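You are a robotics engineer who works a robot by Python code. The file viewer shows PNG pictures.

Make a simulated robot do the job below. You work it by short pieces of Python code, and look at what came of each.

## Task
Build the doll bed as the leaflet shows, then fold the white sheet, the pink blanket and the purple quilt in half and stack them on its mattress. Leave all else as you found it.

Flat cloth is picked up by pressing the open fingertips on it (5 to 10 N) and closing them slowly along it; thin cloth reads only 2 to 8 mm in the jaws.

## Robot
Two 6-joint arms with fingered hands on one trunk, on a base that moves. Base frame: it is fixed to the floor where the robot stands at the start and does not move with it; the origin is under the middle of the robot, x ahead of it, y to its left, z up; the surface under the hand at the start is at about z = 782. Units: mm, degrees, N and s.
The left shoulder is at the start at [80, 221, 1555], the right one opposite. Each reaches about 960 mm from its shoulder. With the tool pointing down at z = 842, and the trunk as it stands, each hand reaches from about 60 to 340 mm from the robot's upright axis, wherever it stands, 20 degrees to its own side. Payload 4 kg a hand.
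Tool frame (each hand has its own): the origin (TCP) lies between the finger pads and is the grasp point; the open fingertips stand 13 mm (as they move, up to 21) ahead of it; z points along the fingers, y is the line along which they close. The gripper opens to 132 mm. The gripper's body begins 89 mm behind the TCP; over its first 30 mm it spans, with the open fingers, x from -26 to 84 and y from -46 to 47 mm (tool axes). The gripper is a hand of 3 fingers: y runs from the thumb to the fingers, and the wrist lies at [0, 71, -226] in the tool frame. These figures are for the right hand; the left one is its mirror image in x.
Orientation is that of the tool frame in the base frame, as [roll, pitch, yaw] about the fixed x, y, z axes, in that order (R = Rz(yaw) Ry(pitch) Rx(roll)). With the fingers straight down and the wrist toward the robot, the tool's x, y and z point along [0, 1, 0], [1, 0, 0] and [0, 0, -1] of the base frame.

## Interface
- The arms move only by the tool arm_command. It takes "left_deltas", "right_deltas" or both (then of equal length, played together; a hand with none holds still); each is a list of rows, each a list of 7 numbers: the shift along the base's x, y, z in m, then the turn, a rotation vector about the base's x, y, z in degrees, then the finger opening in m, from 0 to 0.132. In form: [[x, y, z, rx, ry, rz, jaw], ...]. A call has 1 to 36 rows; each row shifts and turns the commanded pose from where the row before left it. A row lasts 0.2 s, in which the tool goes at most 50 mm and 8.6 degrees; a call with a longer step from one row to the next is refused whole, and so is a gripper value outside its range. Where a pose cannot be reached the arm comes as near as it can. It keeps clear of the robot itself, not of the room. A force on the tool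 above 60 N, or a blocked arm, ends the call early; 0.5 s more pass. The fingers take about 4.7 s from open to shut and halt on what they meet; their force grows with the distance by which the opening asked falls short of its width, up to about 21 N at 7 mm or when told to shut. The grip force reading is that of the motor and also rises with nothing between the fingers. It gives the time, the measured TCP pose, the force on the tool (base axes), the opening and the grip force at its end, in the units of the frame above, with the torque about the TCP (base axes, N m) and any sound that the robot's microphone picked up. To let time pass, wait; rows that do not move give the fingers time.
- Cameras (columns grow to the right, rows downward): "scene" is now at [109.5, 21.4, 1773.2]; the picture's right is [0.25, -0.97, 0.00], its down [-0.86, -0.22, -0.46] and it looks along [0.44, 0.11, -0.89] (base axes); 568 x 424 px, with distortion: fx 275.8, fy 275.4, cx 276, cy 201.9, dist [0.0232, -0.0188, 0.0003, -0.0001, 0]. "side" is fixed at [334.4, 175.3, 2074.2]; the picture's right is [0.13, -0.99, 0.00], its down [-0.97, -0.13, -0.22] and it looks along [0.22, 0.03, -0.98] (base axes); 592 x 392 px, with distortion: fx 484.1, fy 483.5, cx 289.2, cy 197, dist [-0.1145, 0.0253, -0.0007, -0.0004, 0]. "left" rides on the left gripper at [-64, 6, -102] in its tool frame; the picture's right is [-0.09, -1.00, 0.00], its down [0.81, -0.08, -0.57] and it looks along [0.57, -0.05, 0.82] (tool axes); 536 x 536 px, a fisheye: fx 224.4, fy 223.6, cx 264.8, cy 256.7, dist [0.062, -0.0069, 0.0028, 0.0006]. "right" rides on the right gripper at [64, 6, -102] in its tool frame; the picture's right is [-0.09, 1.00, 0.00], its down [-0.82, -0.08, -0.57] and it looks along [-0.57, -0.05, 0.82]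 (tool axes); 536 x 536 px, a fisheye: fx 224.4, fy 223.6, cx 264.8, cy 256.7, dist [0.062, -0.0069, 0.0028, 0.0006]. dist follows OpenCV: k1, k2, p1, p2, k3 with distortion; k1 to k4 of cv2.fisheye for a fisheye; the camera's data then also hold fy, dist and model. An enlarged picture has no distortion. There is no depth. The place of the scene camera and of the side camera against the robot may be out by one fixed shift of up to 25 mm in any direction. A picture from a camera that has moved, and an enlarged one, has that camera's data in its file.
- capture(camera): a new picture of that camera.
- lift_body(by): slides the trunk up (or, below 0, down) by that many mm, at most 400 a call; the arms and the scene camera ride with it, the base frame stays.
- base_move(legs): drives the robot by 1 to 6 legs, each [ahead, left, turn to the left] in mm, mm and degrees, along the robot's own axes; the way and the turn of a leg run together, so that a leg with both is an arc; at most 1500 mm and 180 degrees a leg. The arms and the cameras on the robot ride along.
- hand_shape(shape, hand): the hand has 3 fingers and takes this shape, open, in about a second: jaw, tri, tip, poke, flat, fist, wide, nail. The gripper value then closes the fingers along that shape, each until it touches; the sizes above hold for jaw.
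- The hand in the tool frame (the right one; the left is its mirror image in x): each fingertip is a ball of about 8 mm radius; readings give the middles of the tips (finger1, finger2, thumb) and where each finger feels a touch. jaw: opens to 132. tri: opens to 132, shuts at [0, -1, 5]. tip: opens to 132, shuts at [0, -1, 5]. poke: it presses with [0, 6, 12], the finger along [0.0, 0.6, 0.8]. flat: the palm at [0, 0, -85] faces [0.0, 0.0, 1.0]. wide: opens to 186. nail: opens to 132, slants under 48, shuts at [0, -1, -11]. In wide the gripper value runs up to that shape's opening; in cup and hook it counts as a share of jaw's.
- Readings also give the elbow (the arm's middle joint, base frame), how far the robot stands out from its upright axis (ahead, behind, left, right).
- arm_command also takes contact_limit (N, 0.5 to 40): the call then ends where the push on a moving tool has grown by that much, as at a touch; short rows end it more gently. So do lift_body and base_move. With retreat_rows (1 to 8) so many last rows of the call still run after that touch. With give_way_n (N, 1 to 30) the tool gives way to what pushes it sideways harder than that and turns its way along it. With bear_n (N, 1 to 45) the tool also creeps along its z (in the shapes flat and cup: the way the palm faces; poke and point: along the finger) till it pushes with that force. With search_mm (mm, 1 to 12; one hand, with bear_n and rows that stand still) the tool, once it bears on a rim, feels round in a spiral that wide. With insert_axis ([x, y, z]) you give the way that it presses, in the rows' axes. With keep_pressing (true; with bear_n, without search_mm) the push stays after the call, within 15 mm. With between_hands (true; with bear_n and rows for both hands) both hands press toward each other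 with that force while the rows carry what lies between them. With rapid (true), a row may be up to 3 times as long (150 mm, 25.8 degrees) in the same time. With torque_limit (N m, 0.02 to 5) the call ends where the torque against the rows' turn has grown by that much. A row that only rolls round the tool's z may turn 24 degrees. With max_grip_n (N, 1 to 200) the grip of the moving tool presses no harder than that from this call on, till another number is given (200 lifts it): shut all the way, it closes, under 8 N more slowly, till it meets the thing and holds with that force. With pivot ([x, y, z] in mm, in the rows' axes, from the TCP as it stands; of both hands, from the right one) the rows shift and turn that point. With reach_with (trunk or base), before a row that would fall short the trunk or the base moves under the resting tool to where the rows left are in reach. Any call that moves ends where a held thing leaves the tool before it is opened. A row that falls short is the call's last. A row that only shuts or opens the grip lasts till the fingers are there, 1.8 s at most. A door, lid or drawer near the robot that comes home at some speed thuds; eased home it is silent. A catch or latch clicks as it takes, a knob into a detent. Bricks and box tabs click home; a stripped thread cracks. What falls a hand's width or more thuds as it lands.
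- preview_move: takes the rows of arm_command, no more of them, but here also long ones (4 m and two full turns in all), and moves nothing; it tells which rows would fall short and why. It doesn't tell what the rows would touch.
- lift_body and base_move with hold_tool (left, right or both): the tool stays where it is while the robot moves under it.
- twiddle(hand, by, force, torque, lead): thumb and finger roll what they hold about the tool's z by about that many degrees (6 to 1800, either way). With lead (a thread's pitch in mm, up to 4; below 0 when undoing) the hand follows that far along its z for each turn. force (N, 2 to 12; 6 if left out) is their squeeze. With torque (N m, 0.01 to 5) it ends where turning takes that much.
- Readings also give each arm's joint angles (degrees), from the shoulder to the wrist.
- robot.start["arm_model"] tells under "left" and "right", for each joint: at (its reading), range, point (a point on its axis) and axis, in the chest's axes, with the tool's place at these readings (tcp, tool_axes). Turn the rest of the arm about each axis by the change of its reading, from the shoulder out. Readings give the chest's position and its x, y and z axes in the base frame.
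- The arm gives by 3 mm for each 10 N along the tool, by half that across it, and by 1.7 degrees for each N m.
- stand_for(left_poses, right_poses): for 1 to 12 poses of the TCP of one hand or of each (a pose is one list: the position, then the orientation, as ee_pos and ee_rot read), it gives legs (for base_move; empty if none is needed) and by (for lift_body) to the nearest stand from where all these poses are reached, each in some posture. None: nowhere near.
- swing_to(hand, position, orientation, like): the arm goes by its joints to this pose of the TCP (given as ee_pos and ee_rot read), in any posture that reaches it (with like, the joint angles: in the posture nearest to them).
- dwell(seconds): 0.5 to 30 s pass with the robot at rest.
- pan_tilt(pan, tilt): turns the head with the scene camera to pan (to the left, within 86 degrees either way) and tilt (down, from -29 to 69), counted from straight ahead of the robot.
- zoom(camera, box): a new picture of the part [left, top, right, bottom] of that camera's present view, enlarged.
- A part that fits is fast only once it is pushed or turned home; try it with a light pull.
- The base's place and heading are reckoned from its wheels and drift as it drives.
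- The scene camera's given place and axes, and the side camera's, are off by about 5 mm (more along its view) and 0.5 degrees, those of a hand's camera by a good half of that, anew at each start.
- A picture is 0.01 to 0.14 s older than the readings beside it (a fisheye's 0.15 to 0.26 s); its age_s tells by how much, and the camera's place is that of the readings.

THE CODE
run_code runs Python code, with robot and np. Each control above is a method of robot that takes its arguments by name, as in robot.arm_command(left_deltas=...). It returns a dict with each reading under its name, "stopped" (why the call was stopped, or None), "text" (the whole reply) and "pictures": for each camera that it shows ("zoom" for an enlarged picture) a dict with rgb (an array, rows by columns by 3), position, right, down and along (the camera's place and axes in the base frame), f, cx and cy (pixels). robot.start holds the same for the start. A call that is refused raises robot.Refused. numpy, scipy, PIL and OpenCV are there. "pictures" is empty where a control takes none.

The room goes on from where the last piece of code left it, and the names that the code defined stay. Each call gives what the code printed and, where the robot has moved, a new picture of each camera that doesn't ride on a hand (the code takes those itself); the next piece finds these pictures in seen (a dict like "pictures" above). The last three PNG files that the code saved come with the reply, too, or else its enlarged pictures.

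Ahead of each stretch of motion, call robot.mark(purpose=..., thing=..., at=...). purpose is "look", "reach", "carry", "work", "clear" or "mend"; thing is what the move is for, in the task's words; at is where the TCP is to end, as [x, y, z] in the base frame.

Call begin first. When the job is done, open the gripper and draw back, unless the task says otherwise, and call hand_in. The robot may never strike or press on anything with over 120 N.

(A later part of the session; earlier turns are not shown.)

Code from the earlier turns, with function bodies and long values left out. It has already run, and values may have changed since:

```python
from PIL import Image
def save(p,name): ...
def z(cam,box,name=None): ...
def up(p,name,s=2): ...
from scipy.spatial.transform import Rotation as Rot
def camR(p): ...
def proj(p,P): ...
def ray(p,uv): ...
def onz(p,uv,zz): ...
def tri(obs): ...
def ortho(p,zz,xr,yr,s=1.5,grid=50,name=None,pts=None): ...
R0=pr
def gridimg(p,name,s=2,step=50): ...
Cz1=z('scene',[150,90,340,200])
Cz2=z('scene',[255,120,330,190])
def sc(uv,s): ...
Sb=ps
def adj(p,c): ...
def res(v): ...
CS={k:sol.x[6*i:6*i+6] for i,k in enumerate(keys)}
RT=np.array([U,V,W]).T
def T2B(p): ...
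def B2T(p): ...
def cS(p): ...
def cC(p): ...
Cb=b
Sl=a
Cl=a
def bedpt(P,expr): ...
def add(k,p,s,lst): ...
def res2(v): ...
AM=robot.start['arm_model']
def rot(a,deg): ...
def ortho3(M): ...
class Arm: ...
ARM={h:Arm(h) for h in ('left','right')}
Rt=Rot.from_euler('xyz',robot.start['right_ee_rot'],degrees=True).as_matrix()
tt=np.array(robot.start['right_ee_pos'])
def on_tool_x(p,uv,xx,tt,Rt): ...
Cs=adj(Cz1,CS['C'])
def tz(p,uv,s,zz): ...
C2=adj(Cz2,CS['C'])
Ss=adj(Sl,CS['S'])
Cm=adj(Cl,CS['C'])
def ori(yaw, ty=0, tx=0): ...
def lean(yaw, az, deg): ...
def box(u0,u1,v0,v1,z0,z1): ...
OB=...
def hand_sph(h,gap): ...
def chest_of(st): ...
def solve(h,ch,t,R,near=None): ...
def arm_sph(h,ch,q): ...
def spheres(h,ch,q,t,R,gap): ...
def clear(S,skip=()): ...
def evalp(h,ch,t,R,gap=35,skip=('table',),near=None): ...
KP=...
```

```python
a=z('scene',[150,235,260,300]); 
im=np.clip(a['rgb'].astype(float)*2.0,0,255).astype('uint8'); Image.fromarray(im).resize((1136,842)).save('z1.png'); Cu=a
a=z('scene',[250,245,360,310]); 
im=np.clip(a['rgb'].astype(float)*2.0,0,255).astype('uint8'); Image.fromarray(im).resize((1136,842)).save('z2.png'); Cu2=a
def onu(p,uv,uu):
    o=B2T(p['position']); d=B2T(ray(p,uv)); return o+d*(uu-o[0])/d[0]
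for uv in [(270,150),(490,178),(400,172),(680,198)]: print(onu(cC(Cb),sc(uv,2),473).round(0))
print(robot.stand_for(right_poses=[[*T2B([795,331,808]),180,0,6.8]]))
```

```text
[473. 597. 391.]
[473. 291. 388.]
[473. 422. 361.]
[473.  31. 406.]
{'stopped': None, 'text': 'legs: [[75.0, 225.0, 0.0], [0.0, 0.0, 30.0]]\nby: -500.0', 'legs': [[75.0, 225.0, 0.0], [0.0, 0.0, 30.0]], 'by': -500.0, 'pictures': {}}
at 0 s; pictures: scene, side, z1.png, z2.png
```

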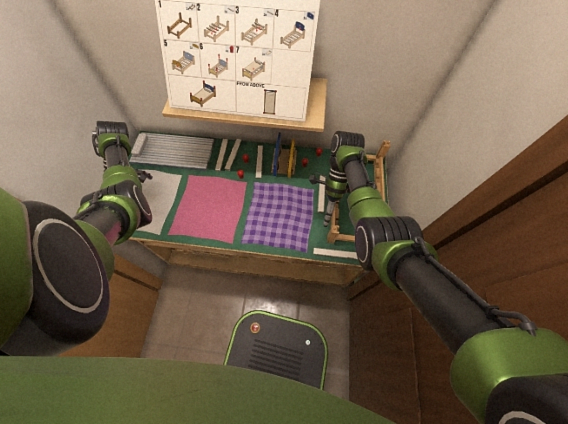

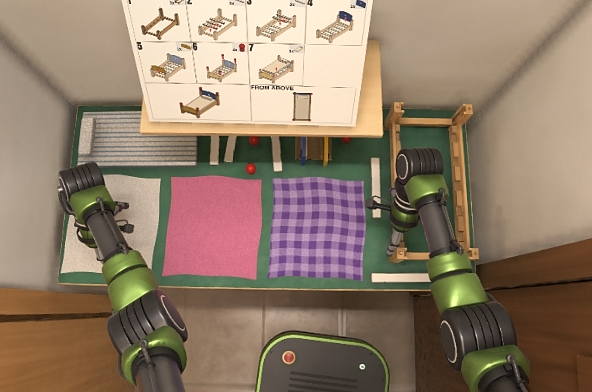

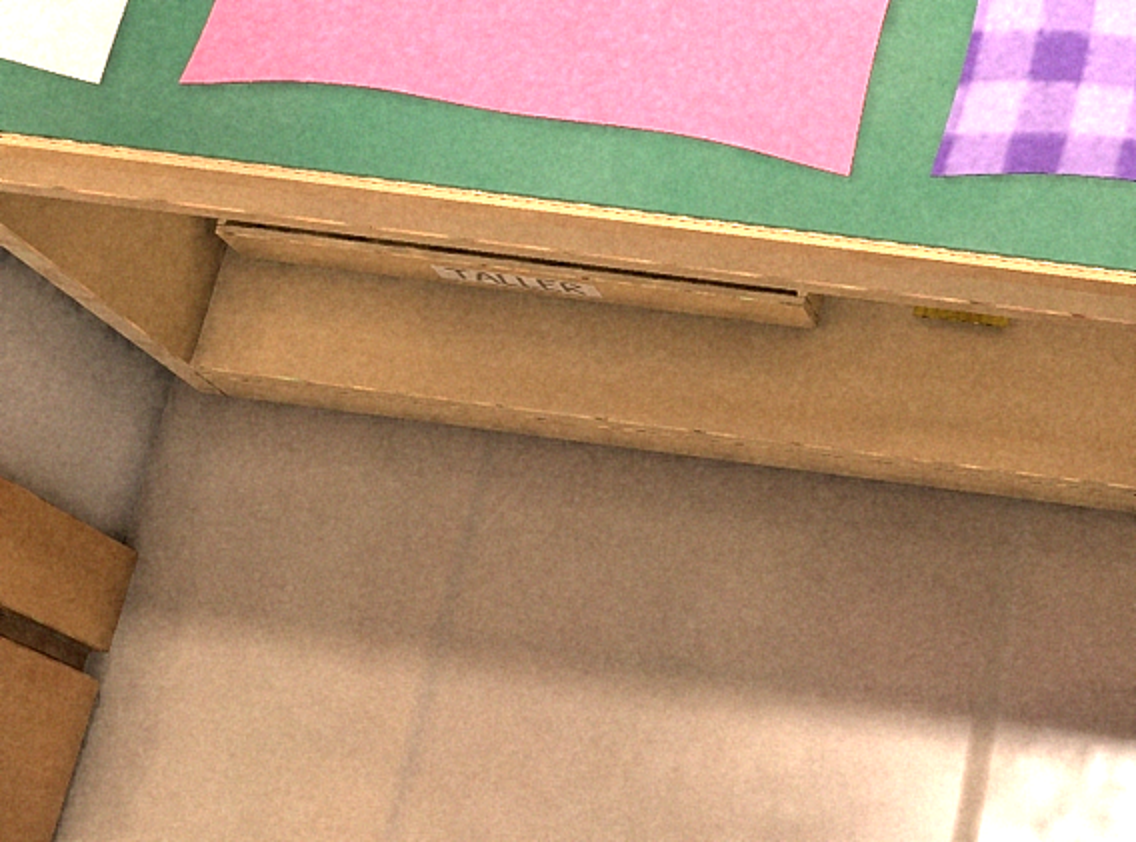

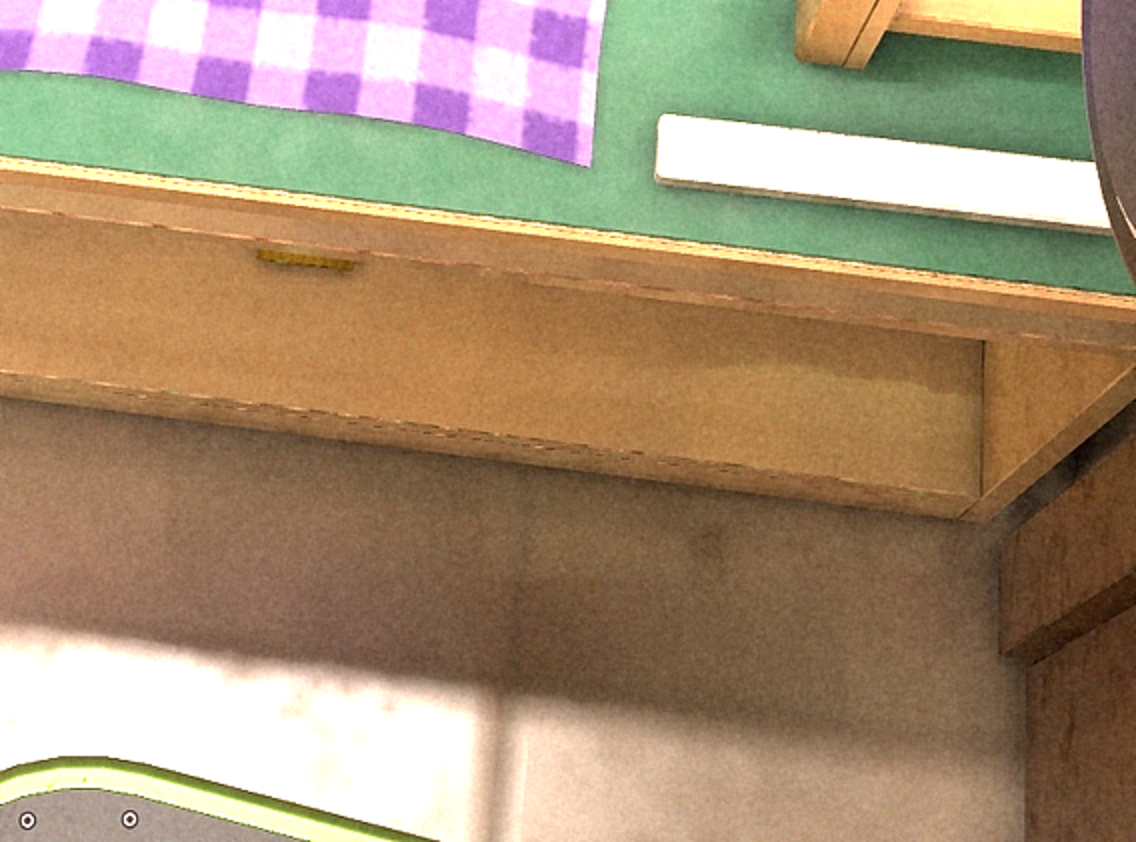

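```python
from scipy.spatial.transform import Slerp
RT0=RT.copy(); FR={'R':RT.copy(),'o':np.zeros(3)}   # table frame -> (drifting) base frame
def tb(p): return np.asarray(p,float)@FR['R'].T+FR['o']
def bt(p): return (np.asarray(p,float)-FR['o'])@FR['R']
cur=dict(robot.start); JAW={'left':132.,'right':132.}
def upd(r):
    for k,v in r.items():
        if k not in('pictures',): cur[k]=v
    return r
def pose(h): return bt(cur[h+'_ee_pos']),FR['R'].T@Rot.from_euler('xyz',cur[h+'_ee_rot'],degrees=True).as_matrix()
def chest(): return bt(cur['chest position']),FR['R'].T@ortho3(np.array(cur['chest axes']).T)
def qnow(h): return np.array(cur[h+'_joint angles'])[[0,1,3,4,5,6]]
def yawof(R): return float(np.degrees(np.arctan2(R[1,1],R[0,1])))
def status(*hs):
    print('t',cur['t'],'stopped',cur['stopped'])
    for h in hs:
        t,R=pose(h); print(h,t.round(1),'yaw',round(yawof(R),1),'zax',R[:,2].round(3),'F',(np.array(cur[h+'_force'])@FR['R']).round(1),'gap',cur[h+'_finger_gap'],'grip',cur[h+'_grasp_force'],'q',qnow(h).round(0))
def dense(start,wps,v,w,blend):
    pts=[start]+[(np.asarray(a,float),b) for a,b in wps]; s=[0]
    for (a,Ra),(b,Rb) in zip(pts[:-1],pts[1:]):
        s.append(s[-1]+max(np.linalg.norm(b-a)/v,np.degrees(Rot.from_matrix(Rb@Ra.T).magnitude())/w,1e-3))
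    s=np.array(s); P=np.array([p[0] for p in pts]); sl=Slerp(s,Rot.from_matrix([p[1] for p in pts]))
    def f(x):
        hw=min(blend,x,s[-1]-x); xs=np.clip(x+np.linspace(-1,1,9)*max(hw,0),0,s[-1])
        return np.array([np.interp(xs,s,P[:,k]).mean() for k in range(3)]),sl(xs).mean().as_matrix()
    return f,s[-1]
def plan(paths,v=42,w=7.8,blend=0.8,starts=None,ramp=1.5,nmin=1):
    D={h:dense(starts[h] if starts else pose(h),wps,v,w,blend) for h,wps in paths.items()}
    L=max(d[1] for d in D.values()); rp=min(ramp,L); n=max(int(np.ceil(L+rp)),nmin)
    tt=(np.arange(n*20)+.5)/20; vel=np.minimum(1,np.minimum(tt,n-tt)/max(rp,1e-3)); fr=np.cumsum(vel)[19::20]/vel.sum()
    return {h:[D[h][0](x*D[h][1]) for x in fr] for h in D}
HELD={'left':None,'right':None}   # spheres of the held thing in the tool frame
def check(pl,gap=None,ch=None,q0=None,skip=('table',),verbose=True):
    out={}; ch=ch or chest(); SS={}
    for h,seq in pl.items():
        q=qnow(h) if q0 is None else q0[h]; mm=(999,);ca=(999,);chd=(999,);co=(999,);dq=0; SS[h]=[]
        g=gap if gap is not None else cur[h+'_finger_gap']
        for i,(t,R) in enumerate(seq):
            qn=solve(h,ch,t,R,q)
            if qn is None: print(h,'row',i,'out of reach',t.round(0)); mm=(-99,i); continue
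            dq=max(dq,np.abs(qn-q).max()); q=qn; a,H=spheres(h,ch,q,t,R,g); SS[h].append(np.vstack([a,H]))
            m=np.minimum(q-ARM[h].rng[:,0],ARM[h].rng[:,1]-q)
            mm=min(mm,(round(m.min()),i,int(m.argmin()))); ca=min(ca,(*clear(a),i)); chd=min(chd,(*clear(H,skip),i))
            if HELD[h] is not None:
                Hs=HELD[h].copy(); Hs[:,:3]=Hs[:,:3]@R.T+t; co=min(co,(*clear(Hs,skip),i))
        out[h]=q
        if verbose: print(h,len(seq),'rows; joint margin',mm,'arm',ca,'hand',chd,'held',co,'dq',round(dq),'q end',q.round(0))
    if q0 is None or len(pl)==2:
        for h in ('left','right'):
            if h not in SS:
                t,R=pose(h); SS[h]=[np.vstack(spheres(h,ch,qnow(h),t,R,cur[h+'_finger_gap']))]
        n=max(len(SS['left']),len(SS['right'])); best=(999,)
        for i in range(n):
            a=SS['left'][min(i,len(SS['left'])-1)]; b=SS['right'][min(i,len(SS['right'])-1)]
            d=np.linalg.norm(a[:,None,:3]-b[None,:,:3],axis=2)-a[:,None,3]-b[None,:,3]; k=np.unravel_index(d.argmin(),d.shape); best=min(best,(round(d.min()),i,int(k[0]),int(k[1])))
        if verbose: print('  arm to arm',best)
    return out
def torows(h,seq,jaw):
    t,R=pose(h); rows=[]
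    js=jaw if isinstance(jaw,(list,np.ndarray)) else [jaw]*len(seq)
    for (t2,R2),j in zip(seq,js):
        rows.append([*(FR['R']@(t2-t)/1000),*(FR['R']@Rot.from_matrix(R2@R.T).as_rotvec(degrees=True)),j/1000]); t,R=t2,R2
    return [[float(x) for x in r] for r in rows]
def run(pl,jaw=None,**kw):
    jaw=jaw or {}; rows={h:torows(h,seq,jaw.get(h,JAW[h])) for h,seq in pl.items()}; n=len(next(iter(rows.values())))
    for i in range(0,n,36):
        r=upd(robot.arm_command(**{h+'_deltas':rw[i:i+36] for h,rw in rows.items()},**kw))
        for h in rows: JAW[h]=rows[h][i:i+36][-1][6]*1000
        if r['stopped']: break
    extra=[l for l in r['text'].split('\n') if not any(l.startswith(k) for k in ('t:','left_','right_','trunk','robot x','stands','chest','head'))]
    if extra: print(extra)
    return r
def mark(purpose,thing,at): robot.mark(purpose=purpose,thing=thing,at=[float(x) for x in tb(at).round(0)])
p1=plan({'right':[((490,-170,945),ori(-70)),((440,-215,935),ori(-135))],'left':[((520,560,940),ori(60)),((530,580,950),ori(130))]})
check(p1,gap=100)
# the drive and the sinking with the tools held
for f,g in [(0,0),(.25,0),(.5,0),(.75,0),(1,0),(1,.5),(1,1)]:
    ch=chest_of((185*f,180*f,-6.8,1555-175*g))
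    for h in p1:
        e=evalp(h,ch,*p1[h][-1],gap=100); print(f,g,h,e[0].round(0),round(e[1]),e[2],e[3])
print(robot.preview_move(**{h+'_deltas':torows(h,p1[h],40) for h in p1})['text'])
```

```text
right 20 rows; joint margin (-1, 1, 4) arm (53.2, 'shelf12', 0) hand (24.6, 'pNL23', 19) held (999,) dq 7 q end [ -1.  -7. 100.  32. -69. 124.]
left row 6 out of reach [517. 553. 937.]
left row 7 out of reach [518. 556. 938.]
left row 8 out of reach [519. 558. 939.]
left row 9 out of reach [520. 560. 940.]
left row 10 out of reach [521. 563. 941.]
left 20 rows; joint margin (-99, 10) arm (81.3, 'lwall12', 14) hand (114.4, 'lwall8', 15) held (999,) dq 37 q end [ 55.  33.  49.  40. -89.  79.]
  arm to arm (322, 0, 0, 0)
0 0 right [ -1.  -7. 100.  32. -69. 124.] 46 (76.5, 'rdoor13') (24.6, 'pNL23')
0 0 left [ 55.  33.  49.  39. -89.  78.] 26 (88.8, 'lwall12') (117.0, 'lwall8')
0.25 0 right [  9. -13. 106.  36. -74. 115.] 41 (77.3, 'rdoor13') (24.6, 'pNL23')
0.25 0 left [ 56.  20.  70.  40. -96.  83.] 19 (87.9, 'lwall12') (117.0, 'lwall8')
0.5 0 right [ 21. -17. 109.  38. -81. 105.] 34 (78.7, 'rdoor13') (24.6, 'pNL23')
0.5 0 left [ 57.   9.  85.  40. -99.  85.] 16 (87.5, 'lwall12') (117.0, 'lwall8')
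0.75 0 right [ 34. -19. 110.  40. -89.  94.] 26 (80.5, 'rdoor13') (24.6, 'pNL23')
0.75 0 left [  57.   -1.   97.   40. -101.   85.] 14 (87.4, 'lwall12') (117.0, 'lwall8')
1 0 right [ 48. -18. 110.  40. -98.  83.] 17 (82.7, 'rdoor13') (24.6, 'pNL23')
1 0 left [  59.  -11.  106.   40. -102.   84.] 13 (87.6, 'lwall12') (117.0, 'lwall8')
1 0.5 right [  48.  -17.  124.   42. -109.   93.] 6 (80.7, 'rdoor13') (24.6, 'pNL23')
1 0.5 left [  59.   -9.  120.   43. -113.   95.] 2 (85.7, 'lwall12') (117.0, 'lwall8')
1 1 right [  48.  -13.  136.   47. -121.  106.] -6 (78.6, 'rdoor13') (24.6, 'pNL23')
1 1 left [  59.   -4.  130.   49. -124.  108.] -9 (83.8, 'lwall12') (117.0, 'lwall8')
right hand would fall short: row 2, 3, 5 (row 2: joint 5 at its end (1 is at the shoulder); short by 9.0 mm and 6.0 degrees; another posture of the arm reaches the last pose; with reach_with the robot looks for a place from which the rows are in reach)
left fingertips at the last pose, as now bent (base frame): [[411.0, 696.0, 947.0], [394.0, 679.0, 947.0], [511.0, 586.0, 948.0]]
right fingertips at the last pose, as now bent (base frame): [[424.0, -228.0, 930.0], [406.0, -213.0, 930.0], [507.0, -103.0, 931.0]]
at 0 s; pictures: scene, side
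```

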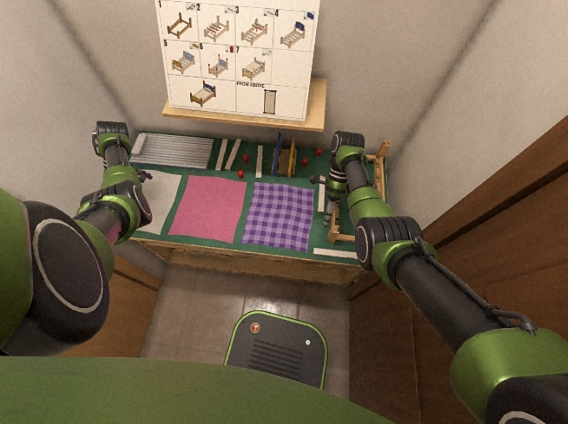

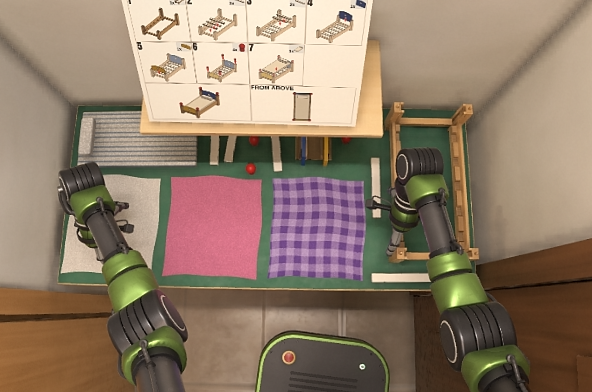

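```python
p1=plan({'right':[((505,-160,945),lean(-60,180,10)),((432,-215,935),ori(-163))],'left':[((515,520,935),lean(60,200,12)),((560,560,940),lean(165,200,10))]})
check(p1,gap=100)
for f,g in [(0,0),(.5,0),(1,0),(1,.5),(1,1)]:
    ch=chest_of((185*f,180*f,-6.8,1555-175*g))
    for h in p1:
        e=evalp(h,ch,*p1[h][-1],gap=100); print(f,g,h,e[0].round(0),round(e[1]),e[2],e[3])
print(robot.preview_move(**{h+'_deltas':torows(h,p1[h],40) for h in p1})['text'])
```

```text
right 24 rows; joint margin (-1, 1, 4) arm (54.7, 'shelf12', 0) hand (26.7, 'pNL23', 20) held (999,) dq 8 q end [ -5. -11. 104.  14. -55. 158.]
left 24 rows; joint margin (0, 5, 4) arm (96.8, 'shelf13', 0) hand (131.9, 'shelf8', 0) held (999,) dq 7 q end [ 52.  19.  67.  44. -62. 104.]
  arm to arm (322, 0, 0, 0)
0 0 right [ -6. -11. 104.  14. -55. 158.] 14 (86.9, 'rdoor5') (34.3, 'pNL23')
0 0 left [ 52.  19.  67.  44. -62. 104.] 53 (149.5, 'ldoor12') (133.0, 'lwall6')
0.5 0 right [ 17. -22. 113.  29. -62. 132.] 34 (106.4, 'rdoor13') (34.3, 'pNL23')
0.5 0 left [ 53.  -2.  94.  42. -66. 108.] 49 (148.8, 'ldoor12') (133.0, 'lwall6')
1 0 right [ 50. -24. 114.  39. -80. 103.] 33 (112.4, 'rdoor13') (34.3, 'pNL23')
1 0 left [ 54. -21. 111.  43. -66. 106.] 36 (149.2, 'ldoor12') (133.0, 'lwall6')
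1 0.5 right [ 50. -24. 129.  38. -91. 112.] 18 (110.3, 'rdoor13') (34.3, 'pNL23')
1 0.5 left [ 54. -21. 126.  40. -76. 116.] 21 (147.5, 'ldoor12') (133.0, 'lwall6')
1 1 right [  50.  -19.  141.   39. -104.  123.] 6 (108.1, 'rdoor13') (34.3, 'pNL23')
1 1 left [ 54. -17. 138.  39. -89. 126.] 9 (146.2, 'ldoor12') (133.0, 'lwall6')
right hand would fall short: row 2 (row 2: joint 5 at its end (1 is at the shoulder); short by 8.0 mm and 6.0 degrees; another posture of the arm reaches the last pose; with reach_with the robot looks for a place from which the rows are in reach)
left fingertips at the last pose, as now bent (base frame): [[418.0, 644.0, 928.0], [415.0, 621.0, 925.0], [562.0, 610.0, 948.0]]
right fingertips at the last pose, as now bent (base frame): [[390.0, -205.0, 931.0], [380.0, -183.0, 931.0], [521.0, -133.0, 932.0]]
at 0 s; pictures: scene, side
```

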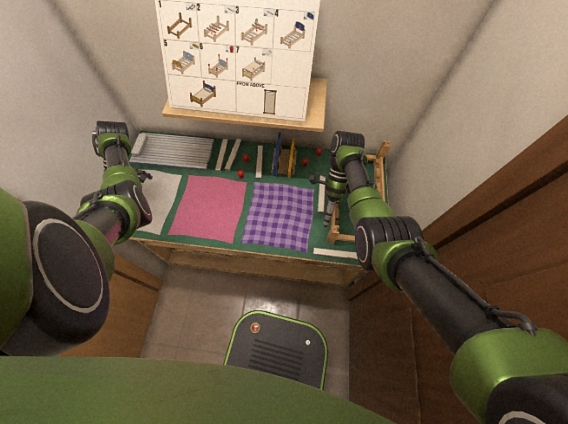

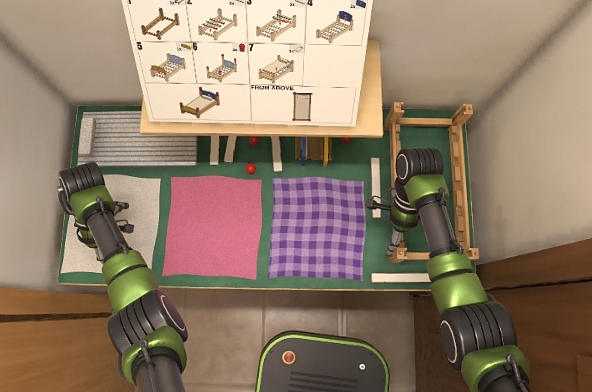

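```python
p1=plan({'right':[((535,-138,935),lean(-18,180,9)),((495,-165,942),lean(-70,180,10)),((436,-215,930),ori(-165))],'left':[((515,520,935),lean(55,200,16)),((580,570,935),lean(168,200,10))]})
check(p1,gap=100)
pv=robot.preview_move(**{h+'_deltas':torows(h,p1[h],40) for h in p1})['text']; print(pv)
if 'fall short' not in pv:
    mark('reach','first slat',(436,-215,930))
    run(p1,jaw={'right':38,'left':132}); status('right','left')
    tgt=tb([183,178,0]); x,y,hd=cur['robot x, y, heading']; d=rot([0,0,1],-hd)@(tgt-[x,y,0])
    r=upd(robot.base_move(legs=[[float(d[0]),float(d[1]),0.]],hold_tool='both')); print(r['text'])
```

```text
right 25 rows; joint margin (-1, 1, 4) arm (58.5, 'shelf12', 0) hand (22.9, 'pNL23', 21) held (999,) dq 12 q end [ -6. -10. 103.  13. -54. 160.]
left 25 rows; joint margin (1, 4, 4) arm (97.3, 'shelf13', 0) hand (122.5, 'lwall6', 24) held (999,) dq 7 q end [ 51.  23.  60.  44. -57. 105.]
  arm to arm (322, 0, 0, 0)
right hand would fall short: row 2 (row 2: joint 5 at its end (1 is at the shoulder); short by 11.0 mm and 6.0 degrees; another posture of the arm reaches the last pose; with reach_with the robot looks for a place from which the rows are in reach)
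left fingertips at the last pose, as now bent (base frame): [[437.0, 653.0, 922.0], [434.0, 629.0, 919.0], [582.0, 627.0, 943.0]]
right fingertips at the last pose, as now bent (base frame): [[393.0, -202.0, 926.0], [384.0, -180.0, 926.0], [527.0, -135.0, 926.0]]
at 0 s; pictures: scene, side
```

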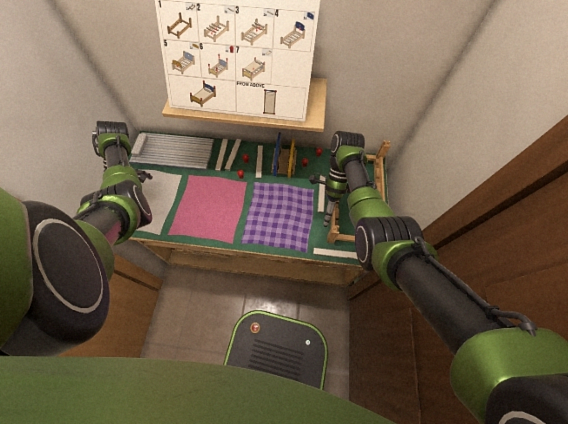

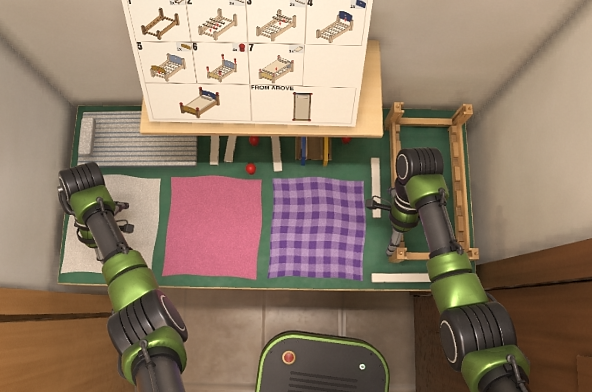

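```python
p1=plan({'right':[((560,-140,930),lean(-25,180,5)),((515,-165,938),lean(-75,180,8)),((436,-215,932),ori(-165))],'left':[((525,525,935),lean(55,200,16)),((580,570,935),lean(168,200,10))]})
check(p1,gap=100)
pv=robot.preview_move(**{h+'_deltas':torows(h,p1[h],40) for h in p1})['text']; print(pv)
if 'fall short' not in pv:
    mark('reach','first slat',(436,-215,932))
    run(p1,jaw={'right':38,'left':132}); status('right','left')
    tgt=tb([183,178,0]); x,y,hd=cur['robot x, y, heading']; d=rot([0,0,1],-hd)@(tgt-[x,y,0])
    r=upd(robot.base_move(legs=[[float(d[0]),float(d[1]),0.]],hold_tool='both')); print(r['text'])
```

```text
right 25 rows; joint margin (1, 0, 4) arm (52.5, 'shelf12', 0) hand (24.4, 'pNL23', 21) held (999,) dq 8 q end [ -6. -10. 103.  12. -54. 160.]
left 25 rows; joint margin (2, 4, 4) arm (97.1, 'shelf13', 0) hand (122.5, 'lwall6', 24) held (999,) dq 7 q end [ 51.  23.  60.  44. -57. 105.]
  arm to arm (322, 0, 0, 0)
every row is in reach
left fingertips at the last pose, as now bent (base frame): [[437.0, 653.0, 922.0], [435.0, 629.0, 919.0], [582.0, 626.0, 943.0]]
right fingertips at the last pose, as now bent (base frame): [[393.0, -202.0, 928.0], [384.0, -179.0, 927.0], [527.0, -135.0, 929.0]]
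["left joints allow a turn about the tool's z of: [80.0, -40.0]", "right joints allow a turn about the tool's z of: [0.0, -100.0]"]
t 6.2 stopped None
right [ 435.7 -215.9  932.6] yaw -164.9 zax [ 0.    -0.002 -1.   ] F [0.5 0.  0.2] gap 37.8 grip 0.1 q [ -6. -11. 103.  13. -54. 160.]
left [580.  569.4 935.2] yaw 167.5 zax [ 0.161  0.058 -0.985] F [ 0.2 -0.4  0.2] gap 131.8 grip 0.1 q [ 51.  23.  61.  44. -58. 106.]
t: 14.6
left_ee_pos: [508.2, 636.1, 935.8]
left_ee_rot: [-171.6, 5.2, -94.9]
left_force: [0.0, 0.6, 0.6]
left_ft_torque: [-0.1, 0.01, -0.01]
left_finger_gap: 131.8
left_grasp_force: 0.0
left_shape: jaw
left_fingertips: [[-12.2, 74.0, 4.4], [11.6, 74.1, 4.5], [-0.3, -74.9, 4.7]]
left_joint angles: [52.1, -16.6, 0.0, 106.7, 42.0, -62.8, 110.1]
left_elbow: [193.0, 355.0, 1185.0]
right_ee_pos: [457.6, -161.0, 932.6]
right_ee_rot: [180.0, 0.0, -68.0]
right_force: [0.8, 0.7, -0.2]
right_ft_torque: [-0.1, 0.13, -0.01]
right_finger_gap: 37.8
right_grasp_force: 0.1
right_shape: jaw
right_fingertips: [[11.8, 27.5, 4.5], [-12.0, 26.7, 5.2], [0.0, -27.8, 4.0]]
right_joint angles: [45.5, -24.6, 0.0, 114.2, 37.9, -75.4, 107.3]
right_elbow: [151.0, 56.0, 1199.0]
trunk travel left (down, up): [-808.0, 32.0]
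robot x, y, heading: [158.4, 190.0, -0.1]
stands out: [440.0, 290.0, 530.0, 440.0]
chest position: [157.7, 190.5, 1555.3]
chest axes: [[1.0, 0.0006, -0.0007], [-0.0006, 1.0, -0.0002], [0.0007, 0.0002, 1.0]]
head pan, tilt: [14.2, 62.7]
stops so far: 1
stopped in leg 1: the robot was blocked (the scanner: something stands in the base's way); the commanded pose is now the measured one
at 15 s; pictures: scene, side
```

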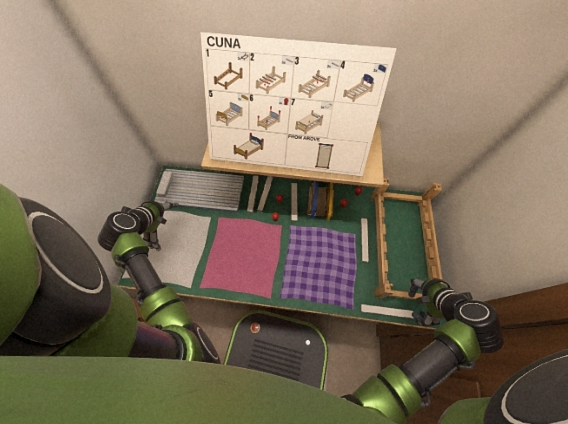

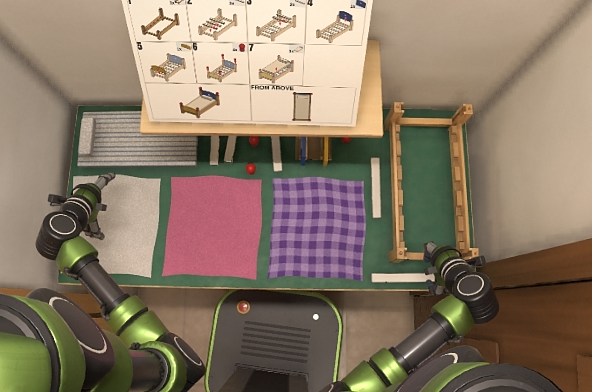

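```python
Sbed_far=z('side',[382,96,480,161]); Sbed_mid=z('side',[382,148,480,213]); Sbed_near=z('side',[384,205,482,270])
mark('reach','first slat',(436,-215,932))
r=upd(robot.lift_body(by=-165,hold_tool='both')); status('right','left'); print(cur['chest position'],cur['robot x, y, heading'])
def cap(h):
    p=dict(robot.capture(camera=h)['pictures'][h]); p['tool']=(np.array(cur[h+'_ee_pos']),Rot.from_euler('xyz',cur[h+'_ee_rot'],degrees=True).as_matrix()); return p
def zc(h,box):
    p=dict(z(h,box))
    if h in('left','right'): p['tool']=(np.array(cur[h+'_ee_pos']),Rot.from_euler('xyz',cur[h+'_ee_rot'],degrees=True).as_matrix())
    return p
R2=cap('right'); up(R2,'z1.png')
```

```text
t 15.5 stopped None
right [ 435.3 -214.   932.6] yaw -164.9 zax [ 0.002  0.    -1.   ] F [ 0.6  0.3 -0.3] gap 37.8 grip 0.0 q [ 46. -25. 115.  38. -76. 108.]
left [580.  571.7 935.9] yaw 167.5 zax [ 0.161  0.058 -0.985] F [0.4 0.2 0.5] gap 131.8 grip 0.1 q [ 52. -17. 108.  42. -64. 111.]
[157.7, 190.6, 1548.7] [158.4, 190.0, -0.1]
at 15 s; pictures: scene, side, z1.png
```

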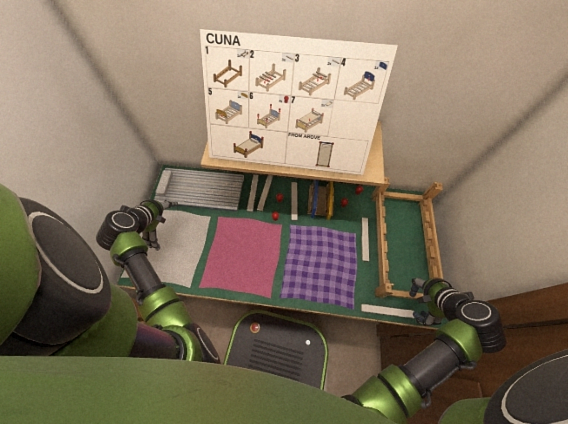

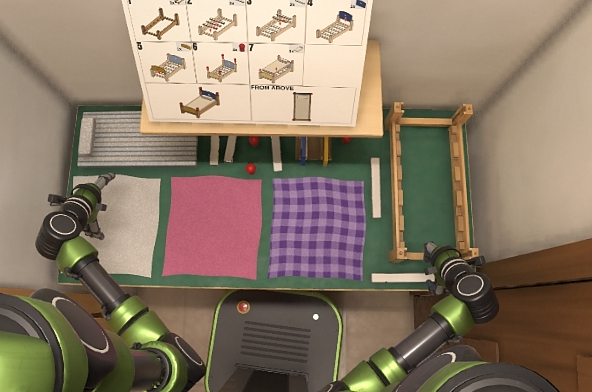

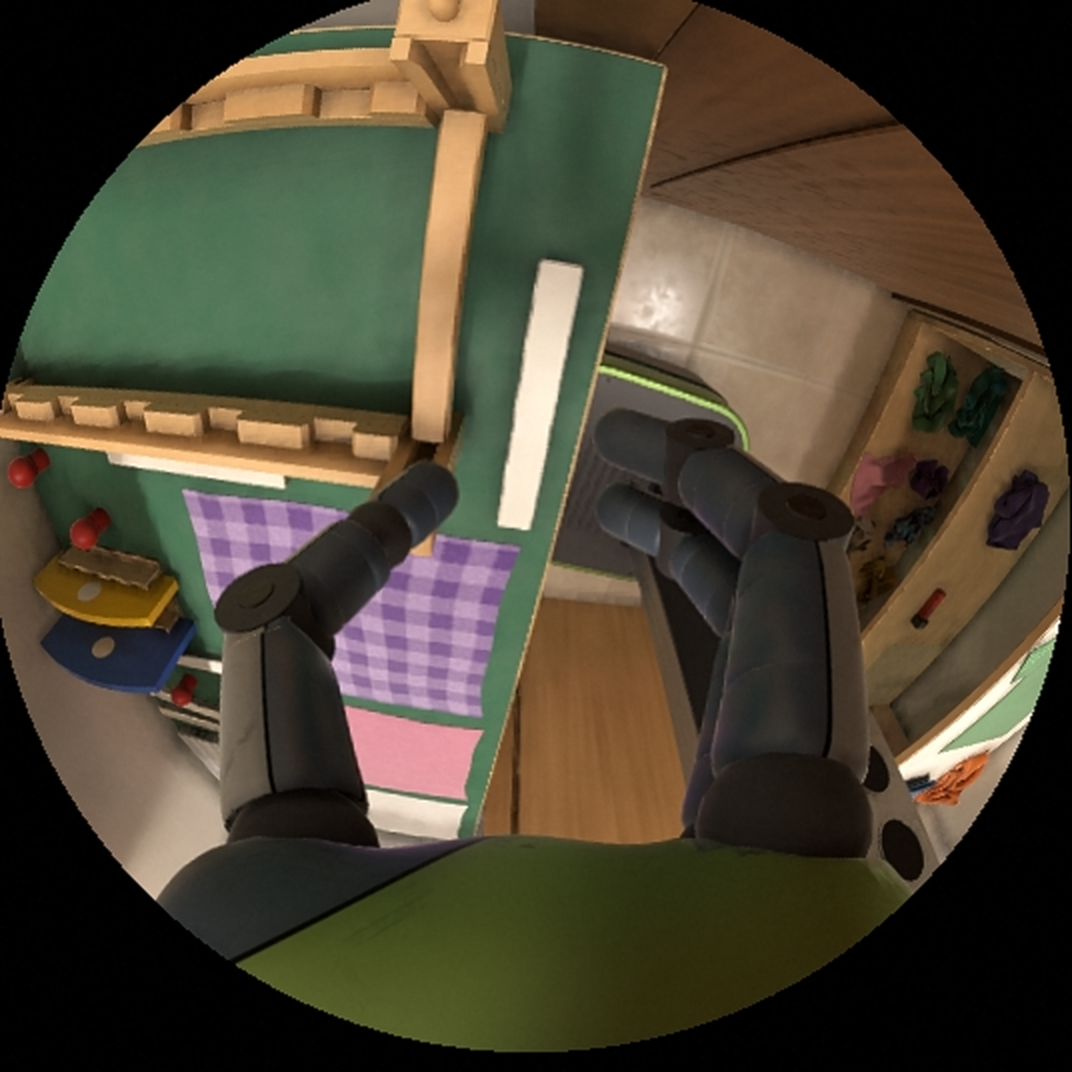

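```python
print(r['text'][-700:])
tt,Rt=R2['tool']
for n,uv,xx in [('f tip',(622,437),12),('f dist',(700,434),21),('f mid',(806,507),23),('f mid out',(853,520),20),('t tip',(430,490),0),('t dist',(380,533),0),('t mid',(256,598),12),('t mid out',(216,615),9),('t base out',(228,825),9)]:
    print(n,on_tool_x(R2,sc(uv,2),xx,tt,Rt).round(1))
print(proj(R2,[tt+Rt@np.array(q) for q in cur['right_fingertips']])*2)
```

```text
ht_ee_rot: [-179.9, 0.0, -68.1]
right_force: [0.6, 0.4, -0.3]
right_ft_torque: [-0.04, 0.08, 0.0]
right_finger_gap: 37.8
right_grasp_force: 0.0
right_shape: jaw
right_fingertips: [[11.8, 27.5, 4.5], [-12.0, 26.7, 5.2], [0.0, -27.8, 4.0]]
right_joint angles: [45.5, -24.7, 0.0, 115.4, 37.8, -76.2, 108.0]
right_elbow: [151.0, 57.0, 1192.0]
right hand out of reach, approached as far as the arm can: row 1
trunk travel left (down, up): [-801.0, 39.0]
robot x, y, heading: [158.4, 190.0, -0.1]
stands out: [440.0, 290.0, 530.0, 440.0]
chest position: [157.7, 190.6, 1548.7]
chest axes: [[1.0, 0.0006, -0.0007], [-0.0006, 1.0, -0.0002], [0.0007, 0.0002, 1.0]]
head pan, tilt: [14.2, 62.7]
stops so far: 1
f tip [12.  25.4  2.3]
f dist [ 21.   39.3 -16.9]
f mid [ 23.   47.2 -49.1]
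f mid out [ 20.   57.3 -50. ]
t tip [  0.  -28.1   3.3]
t dist [  0.  -37.9 -15.6]
t mid [ 12.  -50.8 -50.3]
t mid out [  9.  -62.1 -52.1]
t base out [  9.  -38.7 -91. ]
[[627.86897004 433.08722442]
 [622.83964496 505.61555254]
 [431.03681589 488.0210363 ]]
at 15 s; pictures: none, as the robot has not moved
```

```python
R2a=zc('right',[110,150,300,290]); up(R2a,'z1.png')
R2b=zc('right',[130,30,290,150]); up(R2b,'z2.png')
R2c=zc('right',[190,190,350,290]); up(R2c,'z3.png')
print([(p['f'],p['cx'],p['cy']) for p in (R2a,R2b,R2c)])
```

```text
[(520.9, 448.1, 377.9), (454.2, 459.1, 768.0), (707.0, 249.1, 325.4)]
at 15 s; pictures: z1.png, z2.png, z3.png
```

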